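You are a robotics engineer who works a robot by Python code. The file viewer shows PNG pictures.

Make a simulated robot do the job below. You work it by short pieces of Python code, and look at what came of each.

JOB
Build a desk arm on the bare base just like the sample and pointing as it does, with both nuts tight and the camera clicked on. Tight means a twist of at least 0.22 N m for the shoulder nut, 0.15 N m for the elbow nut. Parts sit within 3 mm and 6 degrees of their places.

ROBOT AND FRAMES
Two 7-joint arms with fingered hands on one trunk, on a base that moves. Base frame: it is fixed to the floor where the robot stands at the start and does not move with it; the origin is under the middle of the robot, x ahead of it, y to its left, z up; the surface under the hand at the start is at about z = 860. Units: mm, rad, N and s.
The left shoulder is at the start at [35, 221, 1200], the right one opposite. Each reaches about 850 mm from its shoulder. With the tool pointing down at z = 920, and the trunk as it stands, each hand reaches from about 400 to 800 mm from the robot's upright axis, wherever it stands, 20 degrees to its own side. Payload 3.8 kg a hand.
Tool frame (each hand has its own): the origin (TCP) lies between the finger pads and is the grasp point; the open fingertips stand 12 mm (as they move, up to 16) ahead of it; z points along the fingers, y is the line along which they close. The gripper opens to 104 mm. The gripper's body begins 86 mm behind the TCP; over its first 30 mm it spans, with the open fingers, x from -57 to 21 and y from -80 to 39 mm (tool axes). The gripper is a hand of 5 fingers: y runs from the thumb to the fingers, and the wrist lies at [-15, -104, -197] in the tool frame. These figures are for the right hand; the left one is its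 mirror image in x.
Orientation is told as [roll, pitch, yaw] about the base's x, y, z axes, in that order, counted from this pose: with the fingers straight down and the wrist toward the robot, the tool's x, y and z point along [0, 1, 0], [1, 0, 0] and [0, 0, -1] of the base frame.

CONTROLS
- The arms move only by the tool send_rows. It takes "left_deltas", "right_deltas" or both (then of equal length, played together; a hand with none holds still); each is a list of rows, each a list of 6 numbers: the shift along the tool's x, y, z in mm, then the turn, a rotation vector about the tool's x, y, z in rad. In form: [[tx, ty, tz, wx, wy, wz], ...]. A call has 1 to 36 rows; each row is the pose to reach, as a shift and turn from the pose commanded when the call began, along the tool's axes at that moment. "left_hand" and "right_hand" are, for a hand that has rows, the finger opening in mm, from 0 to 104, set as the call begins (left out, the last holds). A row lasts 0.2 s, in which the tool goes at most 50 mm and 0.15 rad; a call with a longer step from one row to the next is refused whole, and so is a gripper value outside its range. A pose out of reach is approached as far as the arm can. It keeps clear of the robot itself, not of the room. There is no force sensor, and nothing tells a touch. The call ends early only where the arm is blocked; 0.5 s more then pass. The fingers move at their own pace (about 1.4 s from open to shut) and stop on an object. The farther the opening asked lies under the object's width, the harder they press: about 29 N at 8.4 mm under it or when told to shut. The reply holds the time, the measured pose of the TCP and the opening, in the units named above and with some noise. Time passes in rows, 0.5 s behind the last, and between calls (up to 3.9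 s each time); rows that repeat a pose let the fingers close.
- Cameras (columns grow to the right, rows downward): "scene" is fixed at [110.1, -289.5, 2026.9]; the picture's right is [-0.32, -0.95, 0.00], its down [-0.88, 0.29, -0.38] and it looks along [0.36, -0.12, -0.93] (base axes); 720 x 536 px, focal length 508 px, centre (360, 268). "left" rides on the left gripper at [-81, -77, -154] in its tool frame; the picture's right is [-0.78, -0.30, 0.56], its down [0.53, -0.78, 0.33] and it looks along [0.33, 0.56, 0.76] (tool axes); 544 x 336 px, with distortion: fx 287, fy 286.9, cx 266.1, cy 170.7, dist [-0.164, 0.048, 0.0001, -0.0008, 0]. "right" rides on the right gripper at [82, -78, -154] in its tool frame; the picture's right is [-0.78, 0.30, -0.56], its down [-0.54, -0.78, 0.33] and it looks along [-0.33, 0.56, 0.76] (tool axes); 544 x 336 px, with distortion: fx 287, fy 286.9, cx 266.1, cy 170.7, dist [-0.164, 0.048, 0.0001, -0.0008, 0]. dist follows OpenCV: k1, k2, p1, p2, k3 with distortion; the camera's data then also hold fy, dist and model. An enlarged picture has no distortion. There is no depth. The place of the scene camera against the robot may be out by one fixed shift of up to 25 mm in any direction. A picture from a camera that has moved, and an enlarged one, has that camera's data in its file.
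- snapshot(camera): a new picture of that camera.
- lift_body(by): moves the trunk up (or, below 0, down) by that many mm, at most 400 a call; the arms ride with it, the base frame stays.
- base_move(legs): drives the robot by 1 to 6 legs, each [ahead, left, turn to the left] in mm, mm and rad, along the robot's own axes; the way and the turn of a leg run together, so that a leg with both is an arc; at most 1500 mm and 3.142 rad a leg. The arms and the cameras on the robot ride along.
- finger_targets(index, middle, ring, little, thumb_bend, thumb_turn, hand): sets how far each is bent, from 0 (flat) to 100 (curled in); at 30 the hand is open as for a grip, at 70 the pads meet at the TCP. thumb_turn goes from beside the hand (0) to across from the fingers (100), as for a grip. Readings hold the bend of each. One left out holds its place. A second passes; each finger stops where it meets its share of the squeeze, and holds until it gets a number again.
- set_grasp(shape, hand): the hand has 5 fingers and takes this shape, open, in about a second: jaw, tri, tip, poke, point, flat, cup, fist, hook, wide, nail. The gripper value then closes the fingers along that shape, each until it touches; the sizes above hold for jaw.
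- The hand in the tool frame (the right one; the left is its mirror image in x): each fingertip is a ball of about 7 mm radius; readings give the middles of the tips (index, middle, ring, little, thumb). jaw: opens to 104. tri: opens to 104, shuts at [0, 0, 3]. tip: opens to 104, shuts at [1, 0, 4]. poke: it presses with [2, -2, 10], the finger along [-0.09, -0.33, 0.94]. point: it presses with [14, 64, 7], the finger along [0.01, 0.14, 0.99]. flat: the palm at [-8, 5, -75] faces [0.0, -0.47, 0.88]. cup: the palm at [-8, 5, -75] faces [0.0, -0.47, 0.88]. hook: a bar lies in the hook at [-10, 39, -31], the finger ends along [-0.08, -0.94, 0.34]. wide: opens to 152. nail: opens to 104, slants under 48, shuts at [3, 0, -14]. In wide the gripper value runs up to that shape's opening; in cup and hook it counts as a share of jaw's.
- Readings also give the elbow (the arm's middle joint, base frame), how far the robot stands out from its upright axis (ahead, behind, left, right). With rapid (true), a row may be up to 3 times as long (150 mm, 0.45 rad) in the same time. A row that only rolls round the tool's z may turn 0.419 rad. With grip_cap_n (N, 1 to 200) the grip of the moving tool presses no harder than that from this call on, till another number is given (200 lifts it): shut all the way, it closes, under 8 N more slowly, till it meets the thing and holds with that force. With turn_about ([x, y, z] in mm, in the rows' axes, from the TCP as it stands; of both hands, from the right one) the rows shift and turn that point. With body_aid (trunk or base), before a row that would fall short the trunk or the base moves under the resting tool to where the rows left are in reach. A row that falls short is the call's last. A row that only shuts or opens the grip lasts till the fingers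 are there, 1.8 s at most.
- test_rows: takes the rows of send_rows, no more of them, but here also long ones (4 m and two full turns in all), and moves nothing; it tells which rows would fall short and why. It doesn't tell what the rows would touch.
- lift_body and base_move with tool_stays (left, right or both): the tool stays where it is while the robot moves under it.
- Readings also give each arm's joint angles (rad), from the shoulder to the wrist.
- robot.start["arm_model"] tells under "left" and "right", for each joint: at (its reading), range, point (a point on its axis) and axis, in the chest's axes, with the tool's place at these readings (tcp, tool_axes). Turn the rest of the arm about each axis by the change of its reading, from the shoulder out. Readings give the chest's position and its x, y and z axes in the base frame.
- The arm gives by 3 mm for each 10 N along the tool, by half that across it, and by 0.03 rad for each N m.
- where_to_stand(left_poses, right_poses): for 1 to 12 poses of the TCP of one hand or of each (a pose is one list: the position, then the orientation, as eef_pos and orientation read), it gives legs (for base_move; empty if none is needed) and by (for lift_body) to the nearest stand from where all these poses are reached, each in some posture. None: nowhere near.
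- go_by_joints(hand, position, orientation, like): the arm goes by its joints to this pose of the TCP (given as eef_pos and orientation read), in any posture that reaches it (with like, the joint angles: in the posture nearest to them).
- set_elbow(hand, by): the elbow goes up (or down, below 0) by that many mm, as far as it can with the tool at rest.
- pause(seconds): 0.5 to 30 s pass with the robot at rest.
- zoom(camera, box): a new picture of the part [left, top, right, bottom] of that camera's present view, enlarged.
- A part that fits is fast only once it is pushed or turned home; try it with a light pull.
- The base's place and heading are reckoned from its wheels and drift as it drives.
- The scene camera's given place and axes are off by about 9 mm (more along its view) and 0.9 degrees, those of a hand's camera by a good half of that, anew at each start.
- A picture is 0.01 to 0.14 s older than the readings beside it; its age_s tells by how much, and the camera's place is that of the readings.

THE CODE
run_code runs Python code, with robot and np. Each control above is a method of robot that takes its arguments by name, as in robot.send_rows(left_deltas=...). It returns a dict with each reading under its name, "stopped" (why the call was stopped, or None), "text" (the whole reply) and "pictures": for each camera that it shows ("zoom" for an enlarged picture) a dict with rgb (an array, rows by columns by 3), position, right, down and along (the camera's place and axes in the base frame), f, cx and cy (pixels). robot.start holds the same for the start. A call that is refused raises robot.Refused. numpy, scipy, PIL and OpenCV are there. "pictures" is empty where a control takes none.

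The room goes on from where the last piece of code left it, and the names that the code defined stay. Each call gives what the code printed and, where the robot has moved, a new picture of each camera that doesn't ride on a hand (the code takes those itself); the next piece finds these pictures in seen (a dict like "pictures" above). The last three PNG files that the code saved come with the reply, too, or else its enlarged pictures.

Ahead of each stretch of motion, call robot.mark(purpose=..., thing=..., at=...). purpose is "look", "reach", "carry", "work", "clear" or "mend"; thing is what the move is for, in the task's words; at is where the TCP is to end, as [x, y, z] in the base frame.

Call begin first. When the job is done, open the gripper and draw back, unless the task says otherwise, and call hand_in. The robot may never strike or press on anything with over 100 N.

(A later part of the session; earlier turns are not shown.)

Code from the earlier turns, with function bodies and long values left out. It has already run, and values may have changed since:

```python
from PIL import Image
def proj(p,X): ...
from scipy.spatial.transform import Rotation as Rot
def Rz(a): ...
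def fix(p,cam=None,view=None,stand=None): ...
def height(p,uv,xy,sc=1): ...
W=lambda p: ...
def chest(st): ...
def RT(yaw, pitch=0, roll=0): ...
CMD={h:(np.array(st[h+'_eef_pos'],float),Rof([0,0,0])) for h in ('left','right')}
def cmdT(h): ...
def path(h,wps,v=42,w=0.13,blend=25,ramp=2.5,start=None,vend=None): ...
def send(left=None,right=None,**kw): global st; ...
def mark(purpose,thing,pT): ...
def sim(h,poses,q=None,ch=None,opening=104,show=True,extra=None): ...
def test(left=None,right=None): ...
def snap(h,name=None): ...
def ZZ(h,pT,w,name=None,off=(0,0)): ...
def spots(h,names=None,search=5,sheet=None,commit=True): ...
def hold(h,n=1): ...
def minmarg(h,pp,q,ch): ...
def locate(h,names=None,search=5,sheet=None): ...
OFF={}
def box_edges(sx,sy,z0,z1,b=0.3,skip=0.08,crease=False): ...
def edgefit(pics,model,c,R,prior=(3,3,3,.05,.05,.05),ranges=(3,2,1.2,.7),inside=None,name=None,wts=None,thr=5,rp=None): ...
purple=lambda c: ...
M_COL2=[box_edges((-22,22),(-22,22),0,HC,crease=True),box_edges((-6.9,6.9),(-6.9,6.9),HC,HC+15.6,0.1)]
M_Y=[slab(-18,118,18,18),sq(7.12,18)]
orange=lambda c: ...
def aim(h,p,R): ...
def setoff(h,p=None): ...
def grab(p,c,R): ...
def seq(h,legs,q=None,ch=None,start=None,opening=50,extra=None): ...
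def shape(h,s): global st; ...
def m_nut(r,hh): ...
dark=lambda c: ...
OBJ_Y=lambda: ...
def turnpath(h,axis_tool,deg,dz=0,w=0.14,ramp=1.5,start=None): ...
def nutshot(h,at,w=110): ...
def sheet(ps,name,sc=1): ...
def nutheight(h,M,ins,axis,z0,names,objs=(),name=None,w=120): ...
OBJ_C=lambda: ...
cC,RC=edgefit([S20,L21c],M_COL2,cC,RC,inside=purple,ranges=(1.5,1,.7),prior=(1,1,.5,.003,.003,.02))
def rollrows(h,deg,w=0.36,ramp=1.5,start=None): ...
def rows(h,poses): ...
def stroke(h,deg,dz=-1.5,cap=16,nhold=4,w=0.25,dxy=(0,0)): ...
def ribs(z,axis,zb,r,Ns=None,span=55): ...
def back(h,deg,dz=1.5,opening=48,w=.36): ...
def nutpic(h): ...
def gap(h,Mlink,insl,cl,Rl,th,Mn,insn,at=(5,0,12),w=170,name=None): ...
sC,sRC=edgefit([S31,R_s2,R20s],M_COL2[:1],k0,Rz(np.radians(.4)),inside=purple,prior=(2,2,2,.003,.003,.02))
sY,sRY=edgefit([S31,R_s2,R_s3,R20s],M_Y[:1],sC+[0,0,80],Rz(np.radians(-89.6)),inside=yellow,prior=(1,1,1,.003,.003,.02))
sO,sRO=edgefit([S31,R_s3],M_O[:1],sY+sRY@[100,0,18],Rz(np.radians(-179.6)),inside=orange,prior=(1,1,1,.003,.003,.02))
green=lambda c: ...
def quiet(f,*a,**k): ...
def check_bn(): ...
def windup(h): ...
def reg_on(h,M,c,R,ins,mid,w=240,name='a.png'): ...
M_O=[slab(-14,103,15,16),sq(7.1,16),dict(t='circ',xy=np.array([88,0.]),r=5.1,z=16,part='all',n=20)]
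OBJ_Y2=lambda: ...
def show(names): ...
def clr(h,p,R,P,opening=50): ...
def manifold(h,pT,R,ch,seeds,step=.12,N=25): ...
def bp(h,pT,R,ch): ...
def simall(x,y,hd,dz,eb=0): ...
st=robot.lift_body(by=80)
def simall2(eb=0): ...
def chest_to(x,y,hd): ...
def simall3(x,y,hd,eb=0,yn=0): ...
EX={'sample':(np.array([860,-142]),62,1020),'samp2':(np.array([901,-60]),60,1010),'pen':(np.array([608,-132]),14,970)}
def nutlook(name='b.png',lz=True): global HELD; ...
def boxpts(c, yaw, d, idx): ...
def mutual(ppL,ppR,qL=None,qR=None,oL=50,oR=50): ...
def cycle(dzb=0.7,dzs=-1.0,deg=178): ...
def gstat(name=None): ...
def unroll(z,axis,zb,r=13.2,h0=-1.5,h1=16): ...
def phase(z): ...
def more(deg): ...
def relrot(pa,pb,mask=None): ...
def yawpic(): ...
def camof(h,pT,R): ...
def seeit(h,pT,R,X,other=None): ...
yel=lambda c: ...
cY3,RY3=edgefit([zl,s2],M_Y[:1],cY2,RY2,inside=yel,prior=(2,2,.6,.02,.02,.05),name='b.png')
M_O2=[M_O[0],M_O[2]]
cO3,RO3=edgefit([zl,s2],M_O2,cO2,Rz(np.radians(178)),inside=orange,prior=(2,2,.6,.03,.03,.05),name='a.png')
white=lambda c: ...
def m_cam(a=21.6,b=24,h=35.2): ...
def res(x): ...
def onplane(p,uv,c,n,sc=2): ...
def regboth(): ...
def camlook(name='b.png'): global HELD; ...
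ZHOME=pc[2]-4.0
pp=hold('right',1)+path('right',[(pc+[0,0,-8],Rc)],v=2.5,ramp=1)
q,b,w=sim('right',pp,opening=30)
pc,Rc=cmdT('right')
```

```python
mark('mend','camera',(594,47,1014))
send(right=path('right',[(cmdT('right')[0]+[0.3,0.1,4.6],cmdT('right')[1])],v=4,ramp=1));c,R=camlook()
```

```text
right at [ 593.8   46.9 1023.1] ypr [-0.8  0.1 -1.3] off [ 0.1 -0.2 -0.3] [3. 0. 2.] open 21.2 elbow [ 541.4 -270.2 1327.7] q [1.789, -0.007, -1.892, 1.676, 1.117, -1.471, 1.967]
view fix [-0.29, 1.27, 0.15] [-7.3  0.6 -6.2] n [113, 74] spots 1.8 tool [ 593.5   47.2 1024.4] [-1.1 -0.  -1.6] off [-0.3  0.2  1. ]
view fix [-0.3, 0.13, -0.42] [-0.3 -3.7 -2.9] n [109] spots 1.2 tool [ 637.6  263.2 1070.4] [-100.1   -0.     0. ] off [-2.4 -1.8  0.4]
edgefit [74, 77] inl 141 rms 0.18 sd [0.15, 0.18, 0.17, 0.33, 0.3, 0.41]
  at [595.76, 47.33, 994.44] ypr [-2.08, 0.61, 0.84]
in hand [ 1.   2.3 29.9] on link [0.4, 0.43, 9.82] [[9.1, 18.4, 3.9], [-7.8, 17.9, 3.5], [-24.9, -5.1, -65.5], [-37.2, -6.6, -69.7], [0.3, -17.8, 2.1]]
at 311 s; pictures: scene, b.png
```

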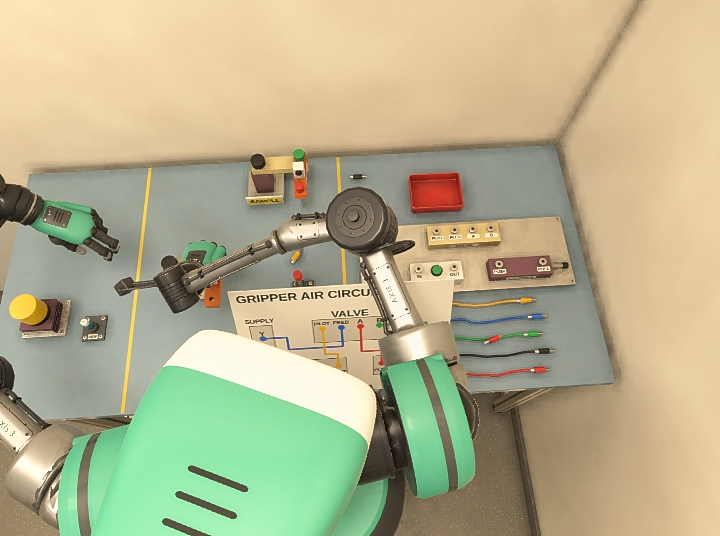

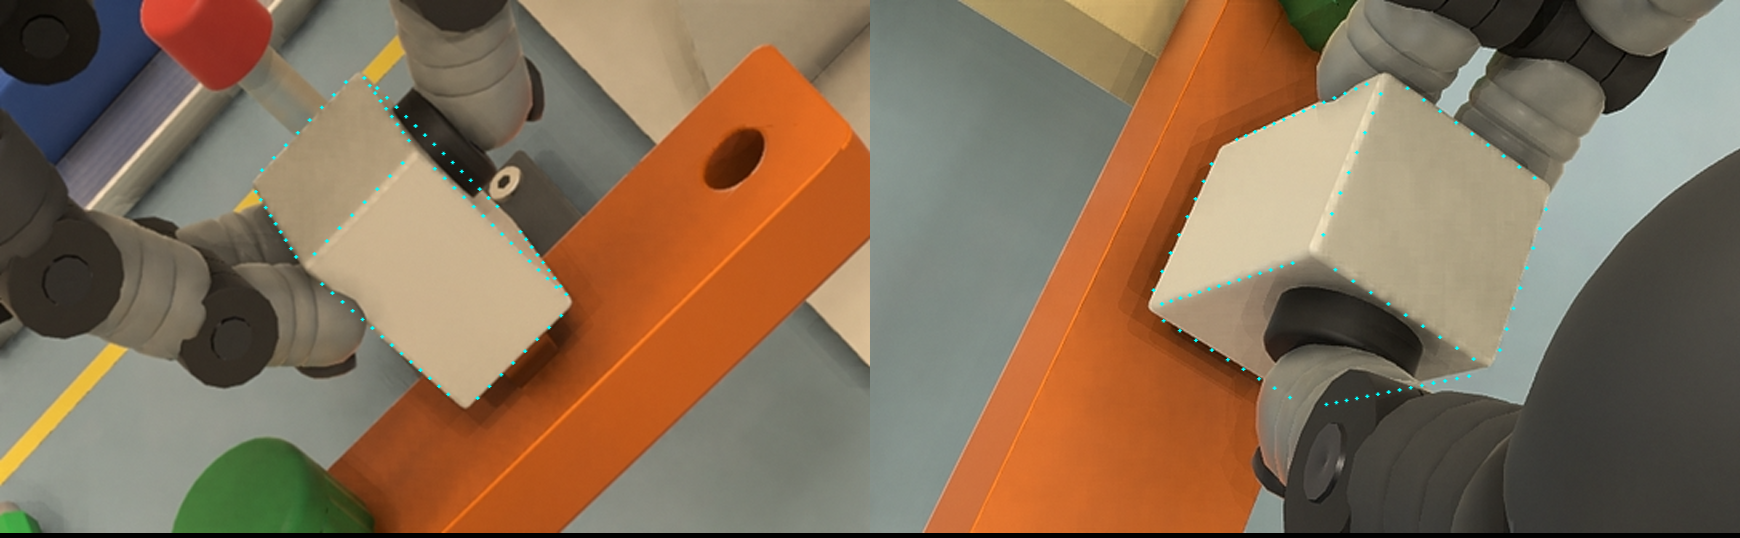

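```python
mark('work','camera',(594,47,1014))
pc,Rc=cmdT('right')
send(right=path('right',[(pc+[0.3,0.3,-6],Rc)],v=3,ramp=1));c,R=camlook()
hgt=(RO3.T@(c-cO3))[2]-16
if hgt<6:
    pc,Rc=cmdT('right')
    send(right=path('right',[(pc+[0,0,-hgt-5],Rc)],v=2.5,ramp=1));c,R=camlook()
```

```text
right at [ 595.2   47.  1019.4] ypr [-0.8  0.1 -1.3] off [ 1.2 -0.3  2. ] [3. 0. 2.] open 21.2 elbow [ 539.5 -267.9 1321.5] q [1.78, -0.016, -1.897, 1.667, 1.11, -1.468, 1.969]
view fix [0.77, -0.87, 0.35] [-0.6  0.3 -1.4] n [106, 68] spots 0.4 tool [ 593.5   48.1 1019.7] [-1.   0.1 -1.4] off [-0.5  0.8  2.3]
view fix [0.43, 0.05, -0.2] [-0.1 -0.7 -2.8] n [109] spots 0.6 tool [ 638.4  263.3 1070.5] [-100.1   -0.1   -0.2] off [-1.6 -1.7  0.5]
edgefit [78, 54] inl 116 rms 0.19 sd [0.15, 0.19, 0.2, 0.47, 0.32, 0.43]
  at [595.67, 48.03, 989.9] ypr [-1.59, 0.77, 0.17]
in hand [ 0.7  2.2 29.8] on link [0.53, -0.29, 5.28] [[9.1, 18.4, 3.9], [-7.8, 17.9, 3.5], [-24.9, -5.1, -65.5], [-37.2, -6.6, -69.7], [0.3, -17.8, 2.1]]
right at [ 595.    46.5 1011.9] ypr [-1.  -0.2 -1.2] off [ 0.9 -0.9  4.7] [ 5. -6. -1.] open 21.4 elbow [ 538.2 -269.9 1319.8] q [1.766, -0.019, -1.908, 1.66, 1.094, -1.464, 1.977]
view fix [0.57, 0.75, 0.81] [-7.2  1.4 -3.7] n [99, 72] spots 1.4 tool [ 593.7   48.4 1013.6] [-1.2 -0.2 -1.6] off [-0.4  1.   6.5]
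view fix [-0.05, -0.3, -0.85] [-1.4 -1.  -4.3] n [107] spots 1.2 tool [ 637.4  262.9 1070.6] [-100.1   -0.1   -0. ] off [-2.6 -2.1  0.6]
edgefit [48, 71] inl 110 rms 0.19 sd [0.25, 0.19, 0.24, 0.37, 0.45, 0.51]
  at [596.23, 47.74, 984.61] ypr [-1.54, -0.49, 0.74]
in hand [ 0.2  2.4 29.1] on link [-0.02, -0.05, -0.01] [[9.0, 18.1, 3.6], [-9.2, 17.4, 4.7], [-24.9, -5.1, -65.5], [-37.2, -6.6, -69.7], [0.2, -18.3, 2.8]]
at 313 s; pictures: scene, b.png
```

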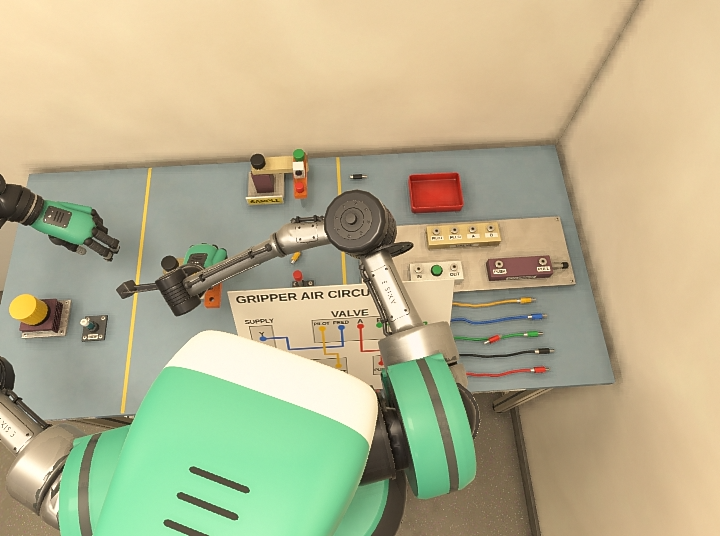

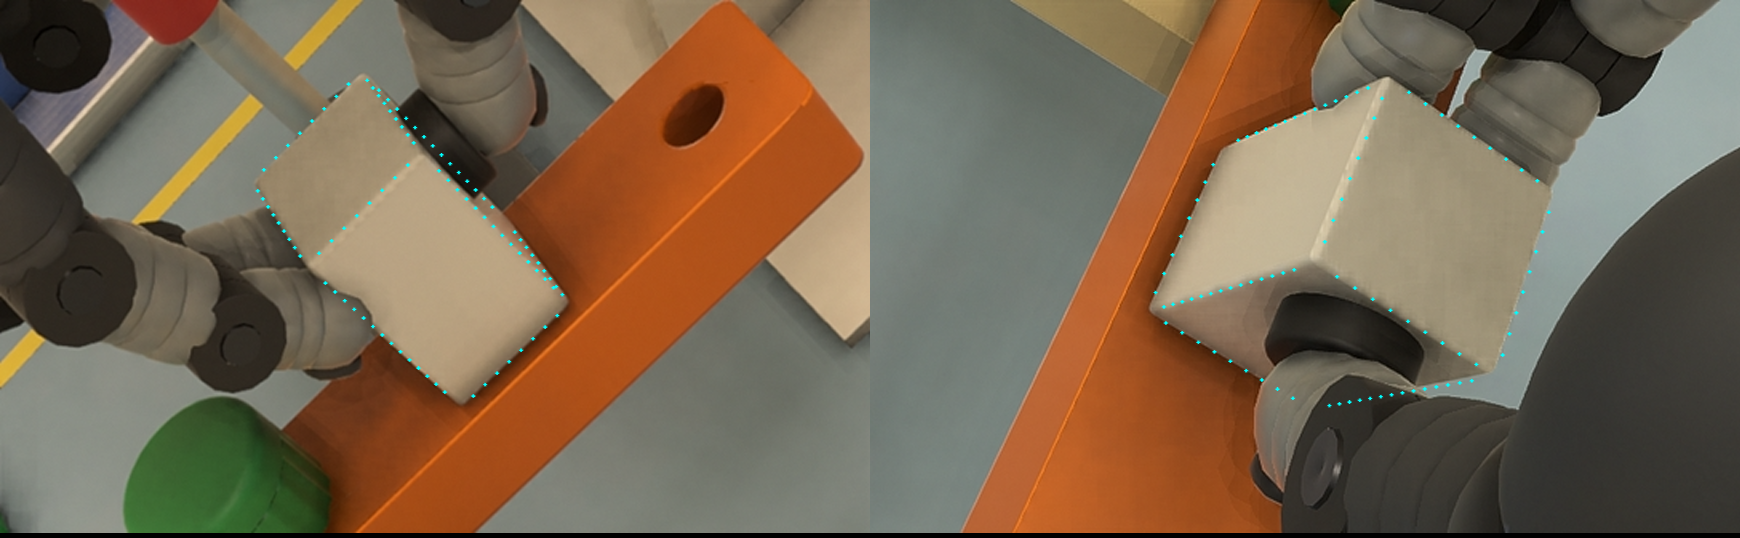

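```python
pc,Rc=cmdT('right');print(pc,ZHOME)
send(right=path('right',[(np.array([pc[0],pc[1],1015.2]),Rc)],v=2.5,ramp=1));c,R=camlook()
```

```text
[ 594.    47.3 1007.2] 1014.3313287327131
right at [ 594.9   48.6 1014.8] ypr [-0.9  0.  -1.3] off [ 0.8  1.3 -0.4] [ 4. -2. -0.] open 21.1 elbow [ 536.  -269.2 1324.3] q [1.78, -0.021, -1.915, 1.663, 1.11, -1.456, 1.979]
view fix [0.28, -1.06, -0.4] [-0.8 -3.8 -4.8] n [101, 71] spots 1.6 tool [ 593.5   47.8 1014.9] [-1.2 -0.1 -1.2] off [-0.6  0.5 -0.3]
view fix [-1.22, -0.59, -0.57] [-0.1 -7.7 -2.7] n [108] spots 1.7 tool [ 637.7  263.4 1069.7] [-100.1    0.     0.1] off [-2.3 -1.6 -0.3]
edgefit [80, 71] inl 141 rms 0.2 sd [0.17, 0.18, 0.21, 0.43, 0.31, 0.42]
  at [595.95, 47.81, 985.01] ypr [-1.6, -0.17, -0.15]
in hand [ 0.7  2.5 29.9] on link [0.25, -0.12, 0.39] [[9.0, 18.1, 3.6], [-8.3, 18.3, 4.2], [-24.9, -5.1, -65.5], [-37.2, -6.6, -69.7], [-0.8, -18.2, 3.4]]
at 315 s; pictures: scene, b.png
```

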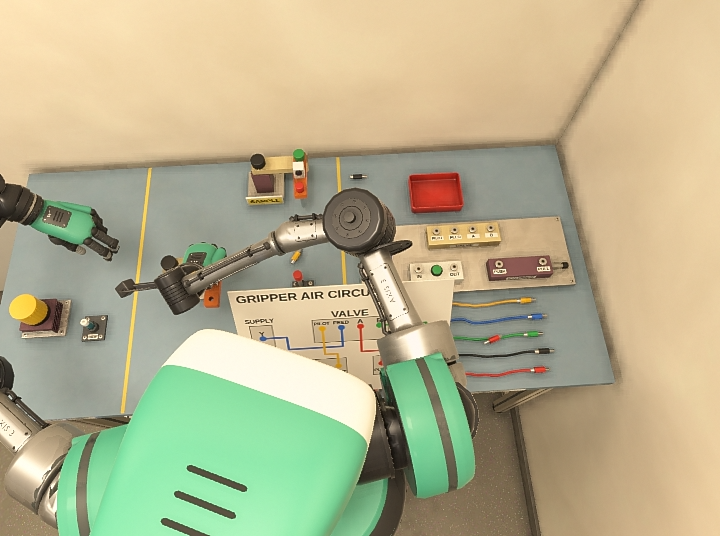

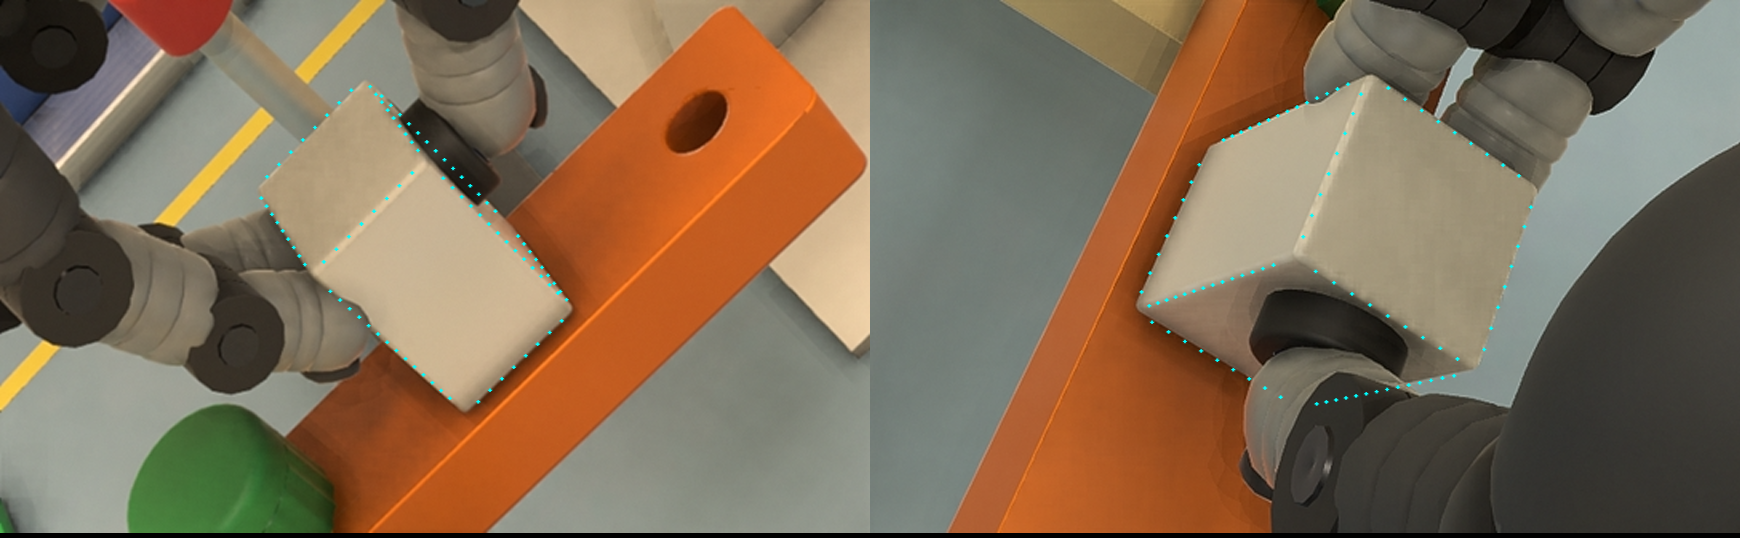

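```python
pc,Rc=cmdT('right');s0=(CMD['right'][0]+[0,0,-2],CMD['right'][1])
ppR=[s0]*3+path('right',[(pc+[0,0,45],Rc),((640,20,1130),RT(5)),((720,-250,1190),RT(12)),((730,-450,1230),RT(15))],start=s0,blend=18,ramp=3)
q,b,w=sim('right',ppR,opening=36,extra=EX);mutual(hold('left'),ppR);print([round(float(p[0][2]-s0[0][2])) for p in ppR[:8]],[round(float(np.linalg.norm((p[0]-s0[0])[:2])),1) for p in ppR[:8]])
```

```text
right 21 rows; miss 0.0 {'sign': (23, 'palm', 2), 'wallR': (114, 'elbow', 20), 'wallB': (211, 'finger', 20), 'sample': (157, 'finger', 10), 'samp2': (194, 'finger', 9), 'pen': (143, 'finger', 0)} elbow [ 362.3 -633.  1304.4] q [2.17, 1.5, -1.74, 1.86, 1.53, -1.32, 0.3]
mutual [113, 113, 113, 115, 122, 134, 153, 181, 214, 249, 287, 325, 363, 370, 370, 370, 370, 370, 370, 370, 370]
[0, 0, 0, 7, 28, 60, 93, 118] [0.0, 0.0, 0.0, 0.0, 0.9, 11.2, 35.7, 63.5]
at 315 s; pictures: none, as the robot has not moved
```

```python
HOLE=cO3+RO3@[88,0,16]
for pT,yw in [((730,-400,1150),60),((720,-380,1150),70),((740,-380,1130),80)]:
    print(pT,yw,seeit('right',pT,RT(yw),HOLE),seeit('right',pT,RT(yw),np.array([608,-132,940.])))
    pp=[s0]*3+path('right',[(pc+[0,0,45],Rc),((640,20,1130),RT(8)),((720,-220,1165),RT(yw/2+5)),(np.array(pT,float),RT(yw))],start=s0,blend=18,ramp=3)
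    sim('right',pp,opening=36,extra=EX);print(minmarg('right',pp,np.array(st['right_joint angles']),chest(st)))
```

```text
(730, -400, 1150) 60 [[28.0, -109.0], 'dist', 576, 'elev', 34] [[66.0, 46.0], 'dist', 468, 'elev', 51]
right 20 rows; miss 0.0 {'sign': (23, 'palm', 2), 'wallR': (125, 'elbow', 19), 'wallB': (198, 'palm', 19), 'sample': (143, 'finger', 11), 'samp2': (184, 'finger', 10), 'pen': (143, 'finger', 0)} elbow [ 389.3 -621.9 1300.7] q [1.92, 1.41, -1.74, 1.69, 2.0, -1.17, -0.62]
(0.38, 2)
(720, -380, 1150) 70 [[108.0, -71.0], 'dist', 575, 'elev', 34] [[115.0, 62.0], 'dist', 467, 'elev', 51]
right 20 rows; miss 0.0 {'sign': (23, 'palm', 2), 'wallR': (131, 'elbow', 19), 'wallB': (207, 'palm', 17), 'sample': (143, 'finger', 12), 'samp2': (184, 'finger', 10), 'pen': (143, 'finger', 0)} elbow [ 400.5 -616.1 1302.4] q [1.88, 1.37, -1.71, 1.68, 2.07, -1.22, -0.76]
(0.38, 2)
(740, -380, 1130) 80 [[156.0, -68.0], 'dist', 582, 'elev', 31] [[140.0, 50.0], 'dist', 464, 'elev', 48]
right 20 rows; miss 0.0 {'sign': (23, 'palm', 2), 'wallR': (147, 'elbow', 17), 'wallB': (188, 'palm', 19), 'sample': (143, 'finger', 11), 'samp2': (184, 'finger', 10), 'pen': (143, 'finger', 0)} elbow [ 428.6 -598.9 1301.4] q [1.8, 1.26, -1.69, 1.51, 2.16, -1.28, -1.01]
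(0.38, 2)
at 315 s; pictures: none, as the robot has not moved
```

```python
pT=(730,-410,1160)
ppR=[s0]*3+path('right',[(pc+[0,0,45],Rc),((640,20,1130),RT(8)),((720,-220,1165),RT(30)),(np.array(pT,float),RT(55))],start=s0,blend=18,ramp=3)
q,b,w=sim('right',ppR,opening=36,extra=EX)
mark('clear','camera',pT)
send(right=ppR,right_hand=36)
def survey(name='a.png'):
    pl=snap('left');quiet(spots,'left',['bFL','bNL','bNR','newNR'],3.5);quiet(locate,'left',['bFL','bNL','bNR','newNR'],3.5)
    s=ZZ('scene',(610,70,975),130)
    a,Ra=quiet(edgefit,[s],M_Y[:1],cY3,RY3,inside=yel,prior=(.5,.5,.3,.01,.01,.05))
    b,Rb=quiet(edgefit,[s],M_O2,cO3,RO3,inside=orange,prior=(2,2,.3,.01,.01,.05),name=name)
    yw=lambda R:np.degrees(Rot.from_matrix(R).as_euler('xyz'))[::-1].round(2).tolist()
    print('yellow',a.round(2).tolist(),yw(Ra),'\norange',b.round(2).tolist(),yw(Rb),'hole',(b+Rb@[88,0,16]).round(2).tolist());return s,(a,Ra),(b,Rb)
s3,Y4,O4=survey();Image.fromarray(s3['rgb']).save('b.png');snap('left','c.png')
```

```text
right 20 rows; miss 0.0 {'sign': (23, 'palm', 2), 'wallR': (122, 'elbow', 19), 'wallB': (198, 'palm', 19), 'sample': (143, 'finger', 11), 'samp2': (185, 'finger', 10), 'pen': (143, 'finger', 0)} elbow [ 381.6 -625.5 1300.6] q [1.96, 1.44, -1.75, 1.71, 1.95, -1.17, -0.52]
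right at [ 729.8 -413.6 1158.7] ypr [54.7  0.2 -0.2] off [-0.2 -3.6 -1.3] [-5. -2. -5.] open 35.5 elbow [ 379.2 -624.4 1294.4] q [1.934, 1.44, -1.709, 1.709, 1.946, -1.183, -0.52]
yellow [644.82, 146.04, 951.2] [-90.86, 0.43, 0.99] 
orange [643.12, 45.83, 968.73] [178.15, 0.16, 0.05] hole [555.12, 48.68, 984.47]
at 319 s; pictures: scene, a.png, b.png, c.png
```

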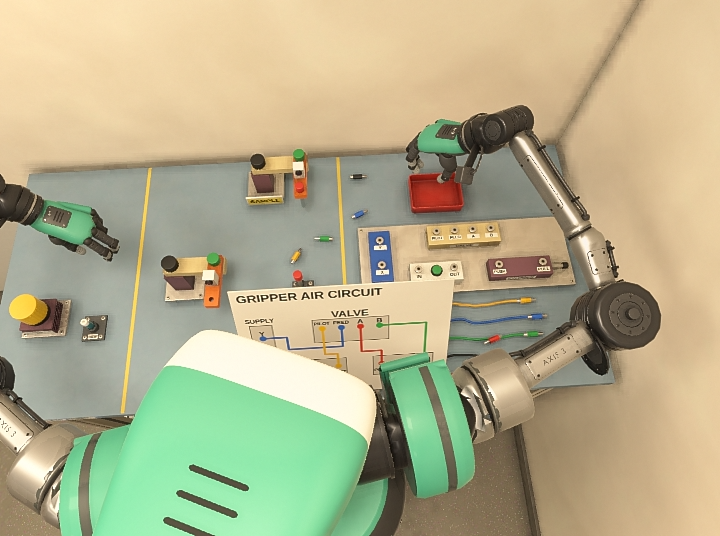

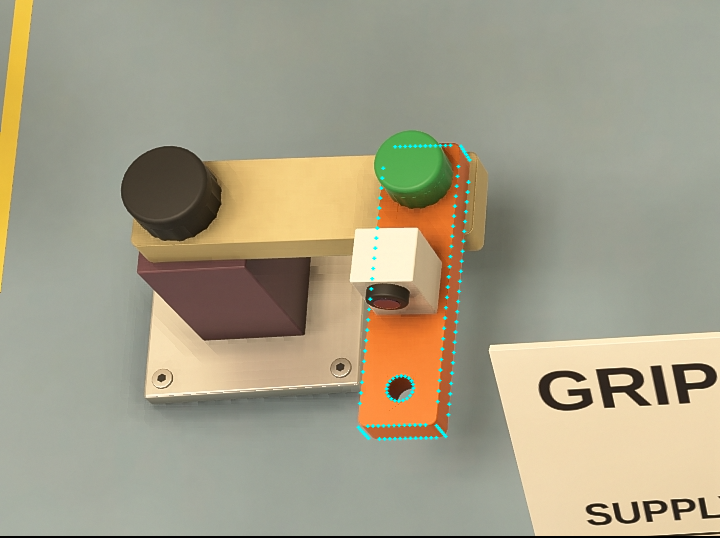

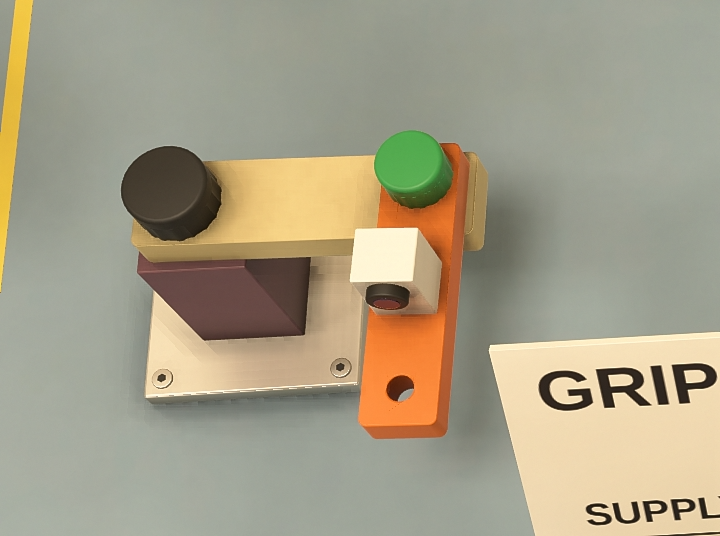

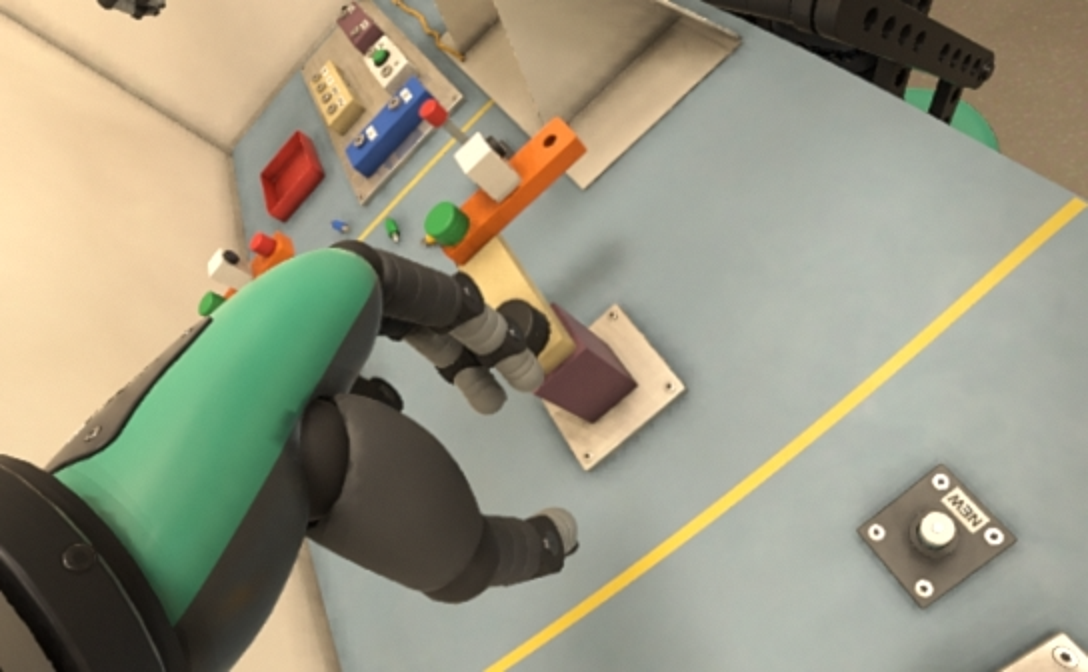

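```python
yw=lambda R:np.degrees(Rot.from_matrix(R).as_euler('xyz'))[::-1].round(2).tolist()
print(M_COL2)
pl=locate('left',['bFL','bNL','bNR','newNR'],search=3.5)
zc=ZZ('left',cC+[0,0,40],110);sc_=ZZ('scene',cC+[0,0,40],120)
edgefit([zc,sc_],M_COL2,cC,RC,inside=purple,prior=(1,1,.4,.02,.02,.05),name='a.png');edgefit([sc_],M_COL2,cC,RC,inside=purple,prior=(1,1,.4,.005,.005,.05))
M_PL=[box_edges((-45,45),(-45,45),-10,0,b=0.2,crease=True,skip=.1)]
sS=ZZ('scene',(880,-90,960),120,'b.png')
a,Ra=edgefit([sS],M_Y[:1],sY,Rz(-np.pi/2),inside=yel,prior=(2,2,.3,.005,.005,.05));b,Rb=edgefit([sS],M_O[:1],sO,Rz(np.pi),inside=orange,prior=(2,2,.3,.005,.005,.05))
print(sC,sY,sO)
```

```text
[{'t': 'box', 'lo': array([-22., -22.,   0.]), 'hi': array([22. , 22. , 79.5]), 'b': 0.3, 'skip': 0.08, 'crease': True}, {'t': 'box', 'lo': array([-6.9, -6.9, 79.5]), 'hi': array([ 6.9,  6.9, 95.1]), 'b': 0.1, 'skip': 0.08, 'crease': False}]
left [('bFL', np.float64(8.9), np.float64(0.0)), ('bNL', np.float64(9.4), np.float64(0.1)), ('bNR', np.float64(8.4), np.float64(0.1)), ('newNR', np.float64(13.0), np.float64(0.1))]
view fix [-0.  -0.3  0.1] [-0.6 -0.1 -2.6] res 0.6 tool [ 638.3  263.6 1070.4] [-100.1   -0.2   -0.1] off [-1.7 -1.4  0.4]
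edgefit [140, 84] inl 211 rms 0.21 sd [0.09, 0.15, 0.18, 0.13, 0.11, 0.18]
  at [644.54, 146.65, 871.71] ypr [0.12, 0.31, 0.7]
edgefit [84] inl 83 rms 0.18 sd [0.22, 0.27, 0.39, 0.21, 0.15, 0.28]
  at [644.6, 145.85, 871.68] ypr [-0.65, 0.3, 0.01]
edgefit [112] inl 95 rms 0.21 sd [0.27, 0.13, 0.29, 0.25, 0.27, 0.23]
  at [901.14, -42.0, 951.52] ypr [-89.58, 0.04, 0.03]
edgefit [103] inl 98 rms 0.2 sd [0.4, 0.14, 0.3, 0.25, 0.27, 0.13]
  at [901.91, -141.84, 969.15] ypr [-179.44, 0.06, 0.01]
[901.6 -41.6 872. ] [901.1 -41.9 951.5] [ 902.4 -141.8  969.2]
at 319 s; pictures: a.png, b.png
```

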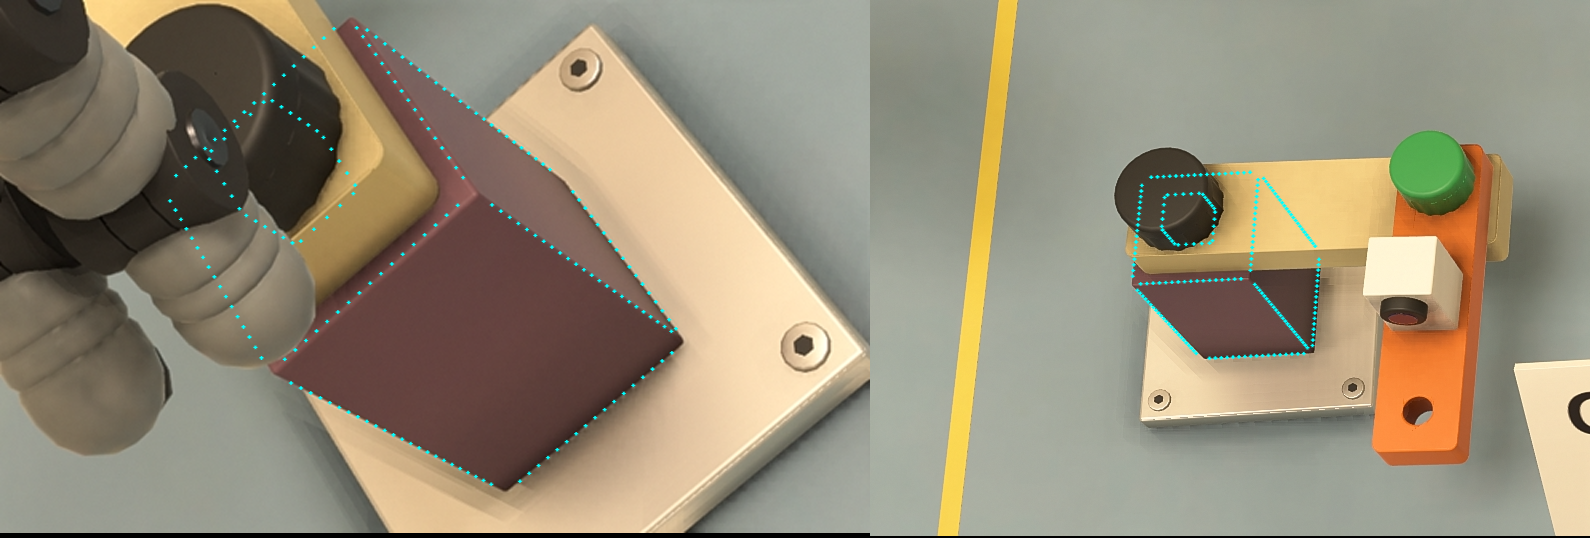

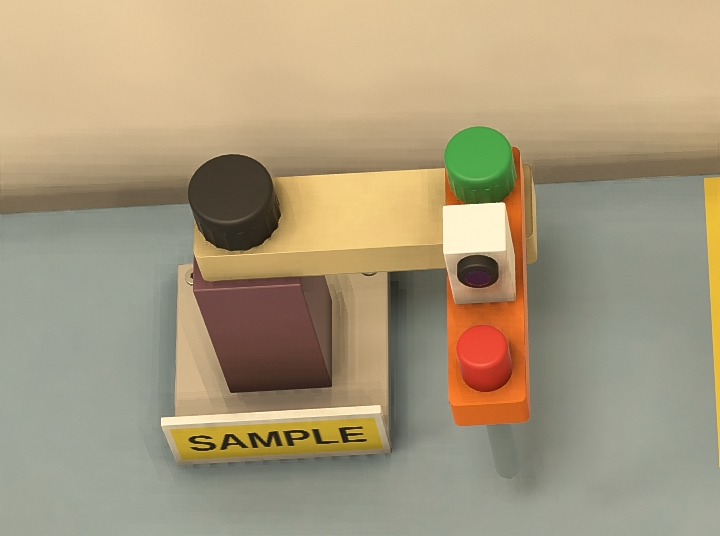

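```python
red=lambda c:c[0]>1.9*c[1] and c[0]>1.9*c[2]
pr=locate('right',['pX','pY_','pIN','mFL','phs','pA_','pB_'],search=4)
PEN=np.array([608,-132,948.])
zr=ZZ('right',PEN+[0,0,-15],90,'b.png');zl=ZZ('left',PEN+[0,0,-10],90);zs=ZZ('scene',PEN,120)
def m_cap(r,hh): return [dict(t='circ',xy=np.zeros(2),r=r-.5,z=hh-.5,part='far',n=48),dict(t='side',xy=np.zeros(2),r=r,z=(2,hh-2.5),n=8),dict(t='circ',xy=np.zeros(2),r=r-.3,z=0.3,part='near',n=48)]
for r_,hh in ((10,20),(10,22),(9.5,20),(10,18),(9,20)):
    print(r_,hh,end=' ');cP,RP=edgefit([zr,zl,zs],m_cap(r_,hh),PEN,np.eye(3),inside=red,prior=(3,3,3,.03,.03,1e-4))
cP,RP=edgefit([zl,zs],m_cap(10,20),PEN,np.eye(3),inside=red,prior=(3,3,3,.03,.03,1e-4),name='a.png')
# sample pen: tip height
sh=b+Rb@[88,0,16];print('sample hole',sh,'tip',height(sS,(506,478),W(sh)))
```

```text
right [('pX', np.float64(44.3), np.float64(1.3)), ('pY_', np.float64(40.1), np.float64(1.2)), ('pIN', np.float64(47.3), np.float64(1.4)), ('mFL', np.float64(10.3), np.float64(1.0)), ('phs', np.float64(11.4), np.float64(1.1))]
view fix [-0.9  1.3 -1. ] [-1.5 -0.6 -3.9] res 5.1 tool [ 728.9 -413.1 1159.1] [54.5  0.2 -0.3] off [-1.1 -3.1 -0.9]
10 20 edgefit [42, 46, 60] inl 120 rms 0.21 sd [0.17, 0.16, 0.14, 0.8, 0.82, 0.01]
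  at [608.99, -132.42, 948.78] ypr [0.0, -0.6, -0.27]
10 22 edgefit [42, 40, 60] inl 108 rms 0.25 sd [0.18, 0.18, 0.16, 0.77, 0.76, 0.01]
  at [609.46, -132.14, 947.01] ypr [-0.0, -1.76, 0.24]
9.5 20 edgefit [57, 60, 59] inl 105 rms 0.22 sd [0.18, 0.19, 0.12, 0.98, 0.84, 0.01]
  at [609.04, -133.05, 948.79] ypr [-0.0, 0.54, -0.83]
10 18 edgefit [60, 30, 60] inl 130 rms 0.21 sd [0.17, 0.21, 0.2, 1.0, 0.82, 0.01]
  at [609.31, -132.29, 948.49] ypr [-0.01, 0.8, -0.9]
9 20 edgefit [50, 60, 49] inl 108 rms 0.18 sd [0.2, 0.18, 0.1, 0.9, 0.91, 0.01]
  at [608.58, -133.39, 949.02] ypr [0.0, 1.05, 0.24]
edgefit [50, 60] inl 100 rms 0.19 sd [0.18, 0.18, 0.15, 0.83, 0.85, 0.01]
  at [608.9, -132.41, 948.84] ypr [0.0, -0.81, -0.22]
sample hole [ 813.9 -142.7  985.1] tip (np.float64(901.1485119554904), np.float64(1.5659704556570269))
at 319 s; pictures: b.png, a.png
```

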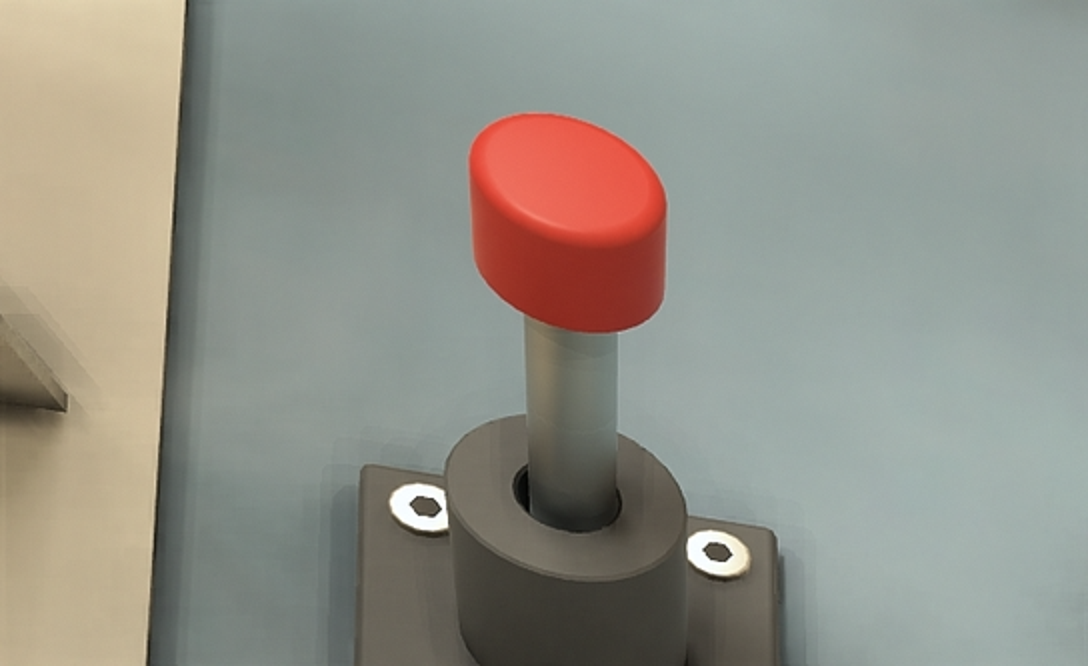

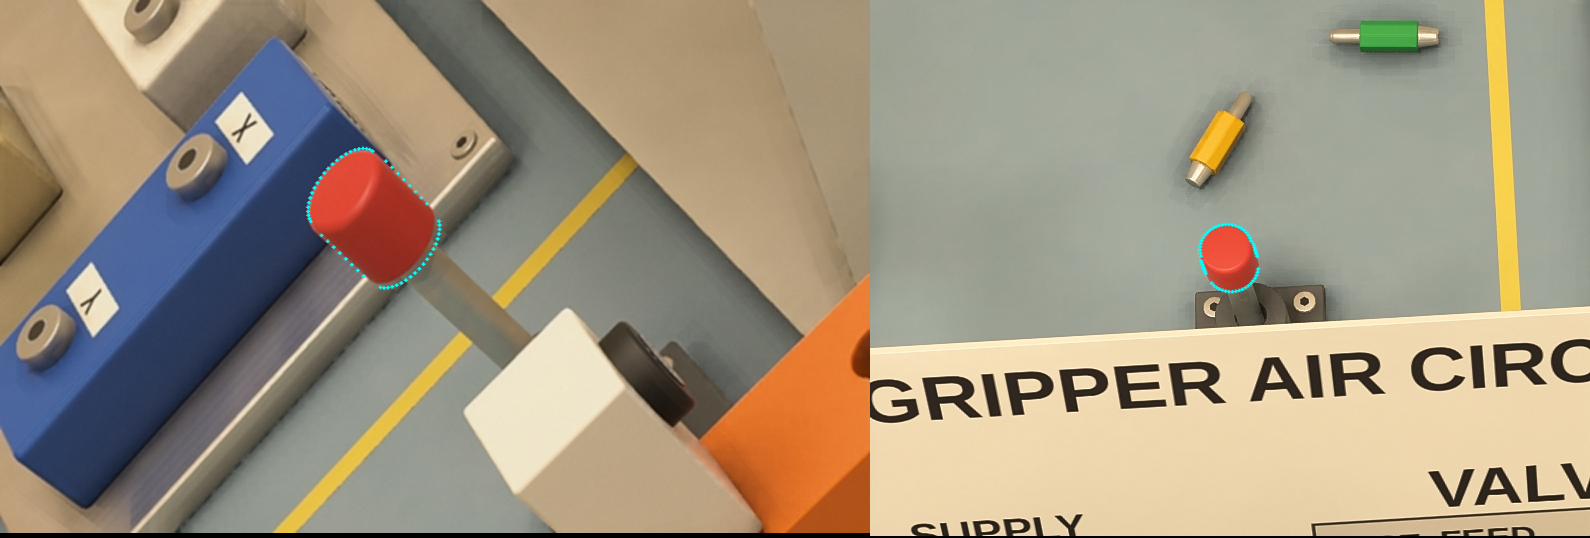

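```python
pr=snap('right');print(proj(fix(pr),W((814,-142.7,901))))
zt=ZZ('right',(814,-142.7,915),90,'a.png')
EX2={'cam':(np.array([596,47.5]),17,1021),'gn':(np.array([643,46]),14,1002),'bn':(np.array([644.8,146]),18,989),'sample':(np.array([860,-142]),62,1020)}
legs=[('in',[((625,40,1100),RT(-118)),((609,-125,1050),RT(-125))]),('down',[((609,-132.4,1010),RT(-125)),((609,-132.4,963),RT(-125))]),('lift',[((609,-132.4,1030),RT(-125))]),
 ('carry',[((605,-120,1085),RT(-122)),((560,0,1105),RT(-108)),((555,49,1095),RT(-105))]),('in',[((555,49,999),RT(-105))]),('nudge',[((540,50,1030),RT(-120)),((534,51,981),RT(-125))])]
seq('left',legs,opening=40,extra=EX2)
```

```text
[[190.1 100. ]]
in miss 0 marg (0.3, 6) {'sign': (51, 'finger')} elbow [ 448.  185. 1255.] [1.52, 0.28, -1.55, 1.36, 2.13, -1.4, -1.37]
down miss 0 marg (0.62, 6) {'sign': (43, 'cam')} elbow [ 447.  170. 1216.] [1.39, 0.24, -1.62, 1.27, 2.05, -1.3, -1.47]
lift miss 0 marg (0.64, 6) {'sign': (43, 'cam')} elbow [ 450.  178. 1246.] [1.49, 0.26, -1.57, 1.34, 2.11, -1.37, -1.38]
carry miss 0 marg (0.62, 6) {'sign': (8, 'finger')} elbow [ 324.  330. 1274.] [1.58, 0.95, -1.5, 1.83, 2.16, -1.37, -1.2]
in miss 0 marg (0.65, 6) {'sign': (26, 'finger'), 'cam': (14, 'finger'), 'gn': (51, 'finger')} elbow [ 325.  327. 1242.] [1.43, 0.93, -1.59, 1.8, 2.06, -1.22, -1.31]
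nudge miss 0 marg (0.61, 6) {'sign': (35, 'finger'), 'cam': (17, 'finger'), 'gn': (55, 'finger')} elbow [ 341.  315. 1234.] [1.4, 0.86, -1.6, 1.75, 2.06, -1.39, -1.59]
at 319 s; pictures: a.png
```

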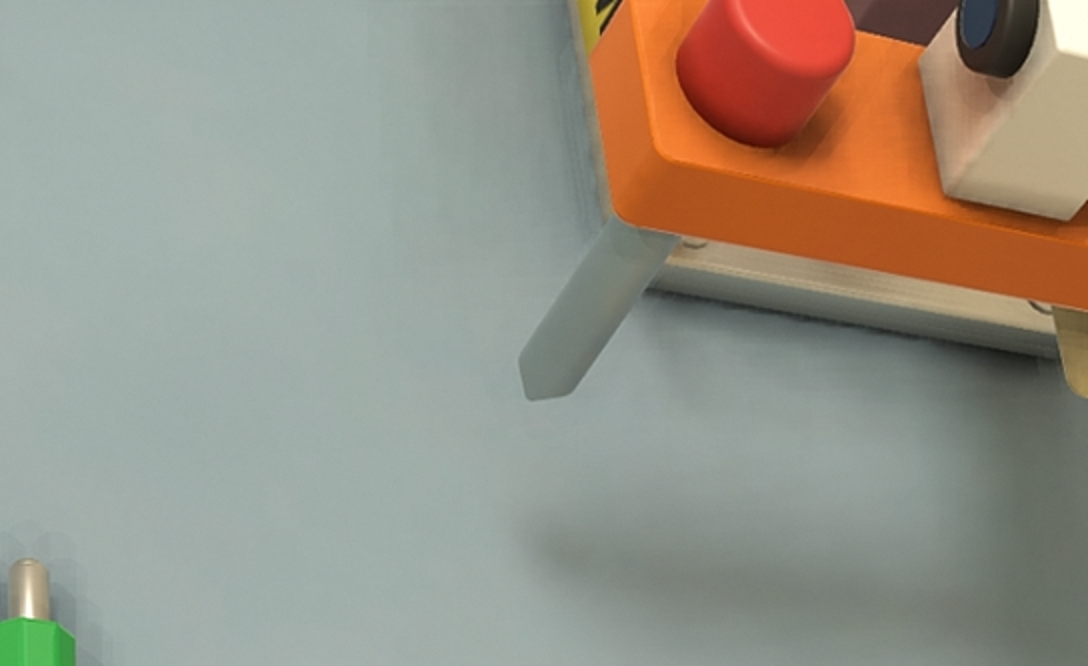

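```python
print('tip',height(zt,(529,401),W(sh),2))
PEN=np.array([608.9,-132.4,949.3]);M_CAP=m_cap(9.7,18.8)
setoff('left');OFF['left']=(np.array([-1,-1.5,1.]),np.eye(3))
pp=path('left',[((628,60,1100),RT(-116)),((612,-115,1065),RT(-125)),aim('left',PEN+[0,0,42],RT(-125))],blend=22,v=40)
q,b,w=sim('left',pp,opening=38,extra=EX2);mutual(pp,hold('right'));test(left=pp)
assert min(v[0] for v in b.values())>25
mark('reach','pen',PEN+[0,0,13])
send(left=pp,left_hand=38)
pl=locate('left',['pX','pY_','pIN','mFL','phs','pA_','pB_'],search=4,sheet='c.png');Image.fromarray(pl['rgb']).resize((1088,672)).save('b.png')
z=ZZ('left',PEN+[0,0,5],120);c,R=edgefit([z],M_CAP,PEN,np.eye(3),inside=red,prior=(3,3,.6,.02,.02,1e-4),name='a.png');print(grab(z,c,R)[0])
```

```text
tip (np.float64(898.8452519868337), np.float64(1.1755273552814671))
tool [ 638.3  263.6 1070.4] [-100.1   -0.2   -0.1] reading [ 637.9  265.1 1070.6] [-100.    -0.1   -0.2]
left 15 rows; miss 0.0 {'sign': (47, 'cam', 14), 'wallR': (638, 'palm', 14), 'wallB': (251, 'wrist', 6), 'cam': (64, 'finger', 5), 'gn': (77, 'finger', 8), 'bn': (79, 'finger', 2), 'sample': (138, 'palm', 14)} elbow [ 448.4  174.6 1228. ] q [1.43, 0.25, -1.6, 1.3, 2.08, -1.33, -1.43]
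mutual [370, 370, 370, 370, 370, 370, 370, 335, 301, 268, 238, 219, 219, 222, 223]
every row is in reach
left at [ 610.9 -130.4  992. ] ypr [-124.8    0.1   -0.2] off [1.  0.5 1.7] [3. 2. 3.] open 39.9 elbow [ 450.2  172.7 1223.1] q [1.412, 0.246, -1.573, 1.29, 2.051, -1.347, -1.429]
left [('mFL', np.float64(7.5), np.float64(1.7))]
view fix [-0.1  0.7 -0.8] [1.7 0.7 0.3] res 0.4 tool [ 608.7 -131.3  992. ] [-124.9    0.    -0.3] off [-1.2 -0.4  1.7]
edgefit [60] inl 57 rms 0.2 sd [0.21, 0.36, 0.56, 1.0, 0.93, 0.01]
  at [608.18, -132.23, 949.62] ypr [-0.0, -0.06, 0.74]
[ 0.3  1.1 42.3]
at 323 s; pictures: scene, c.png, b.png, a.png
```

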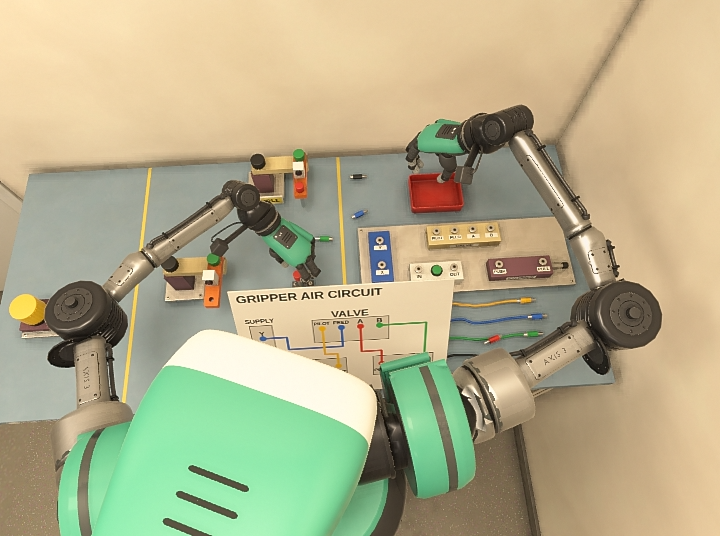

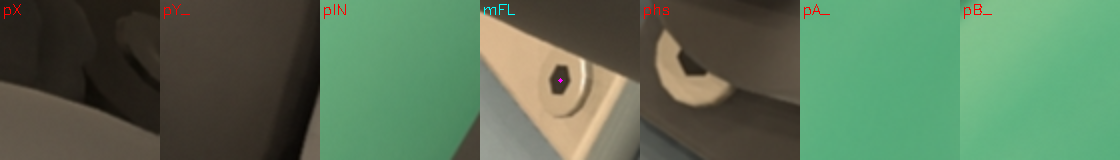

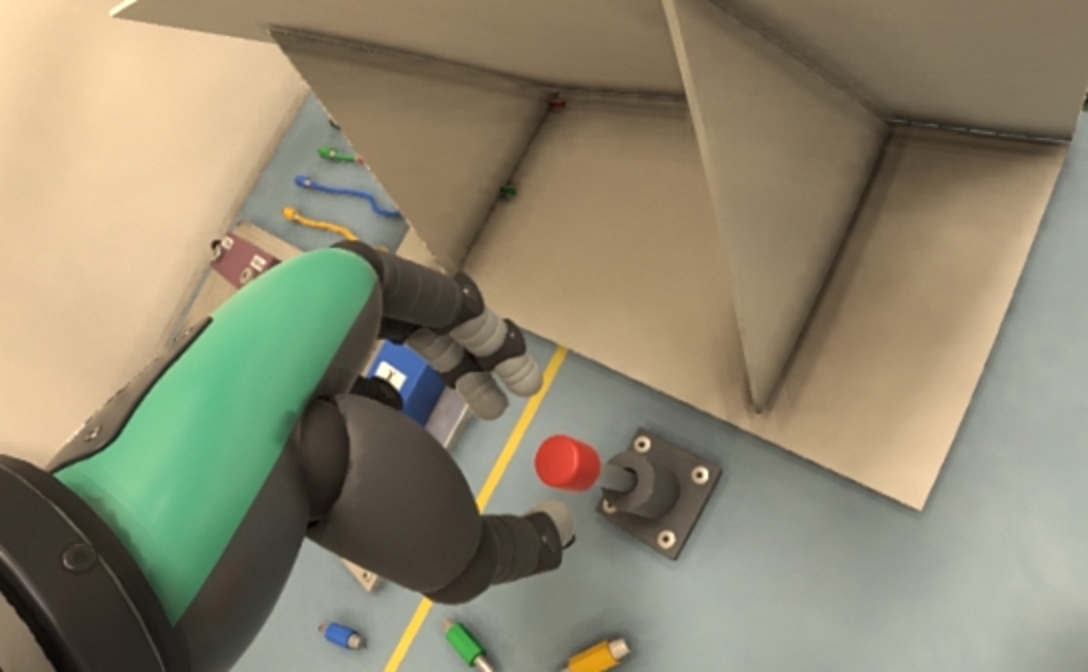

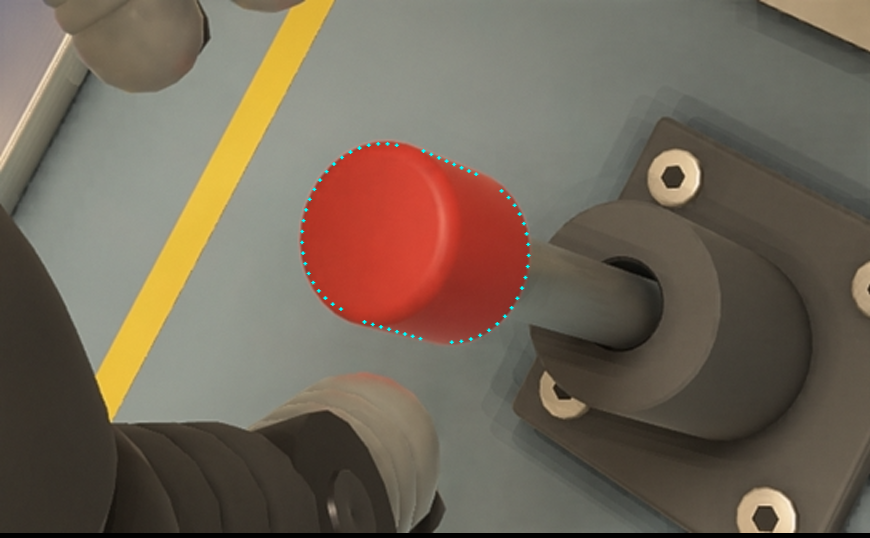

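```python
M_CAP=m_cap(10,19)
p0,R0=CMD['left'];t1=p0+R0@np.array([0.3,1.8,27.8])
pp=[(p0+(t1-p0)*a,R0) for a in (.2,.55,.85,1)];q,b,w=sim('left',pp,opening=38)
send(left=pp)
z=ZZ('left',PEN+[0,0,5],120);c,R=edgefit([z],M_CAP,PEN,np.eye(3),inside=red,prior=(3,3,.6,.01,.01,1e-4),name='a.png');H=grab(z,c,R);print(H[0])
```

```text
left 4 rows; miss 0.0 {'sign': (43, 'cam', 3), 'wallR': (636, 'palm', 3), 'wallB': (256, 'wrist', 0)} elbow [ 445.4  168.3 1211.9] q [1.37, 0.23, -1.6, 1.26, 2.03, -1.31, -1.47]
left at [ 609.9 -131.2  963.6] ypr [-124.8    0.1   -0.2] off [0.8 1.3 1.1] [3. 2. 3.] open 39.9 elbow [ 451.5  168.6 1211.1] q [1.365, 0.232, -1.585, 1.26, 2.021, -1.323, -1.461]
edgefit [53] inl 53 rms 0.15 sd [0.16, 0.41, 0.53, 0.55, 0.52, 0.01]
  at [609.3, -133.73, 949.1] ypr [-0.0, 0.08, -0.12]
[ 0.4 -0.2 15.3]
at 324 s; pictures: scene, a.png
```

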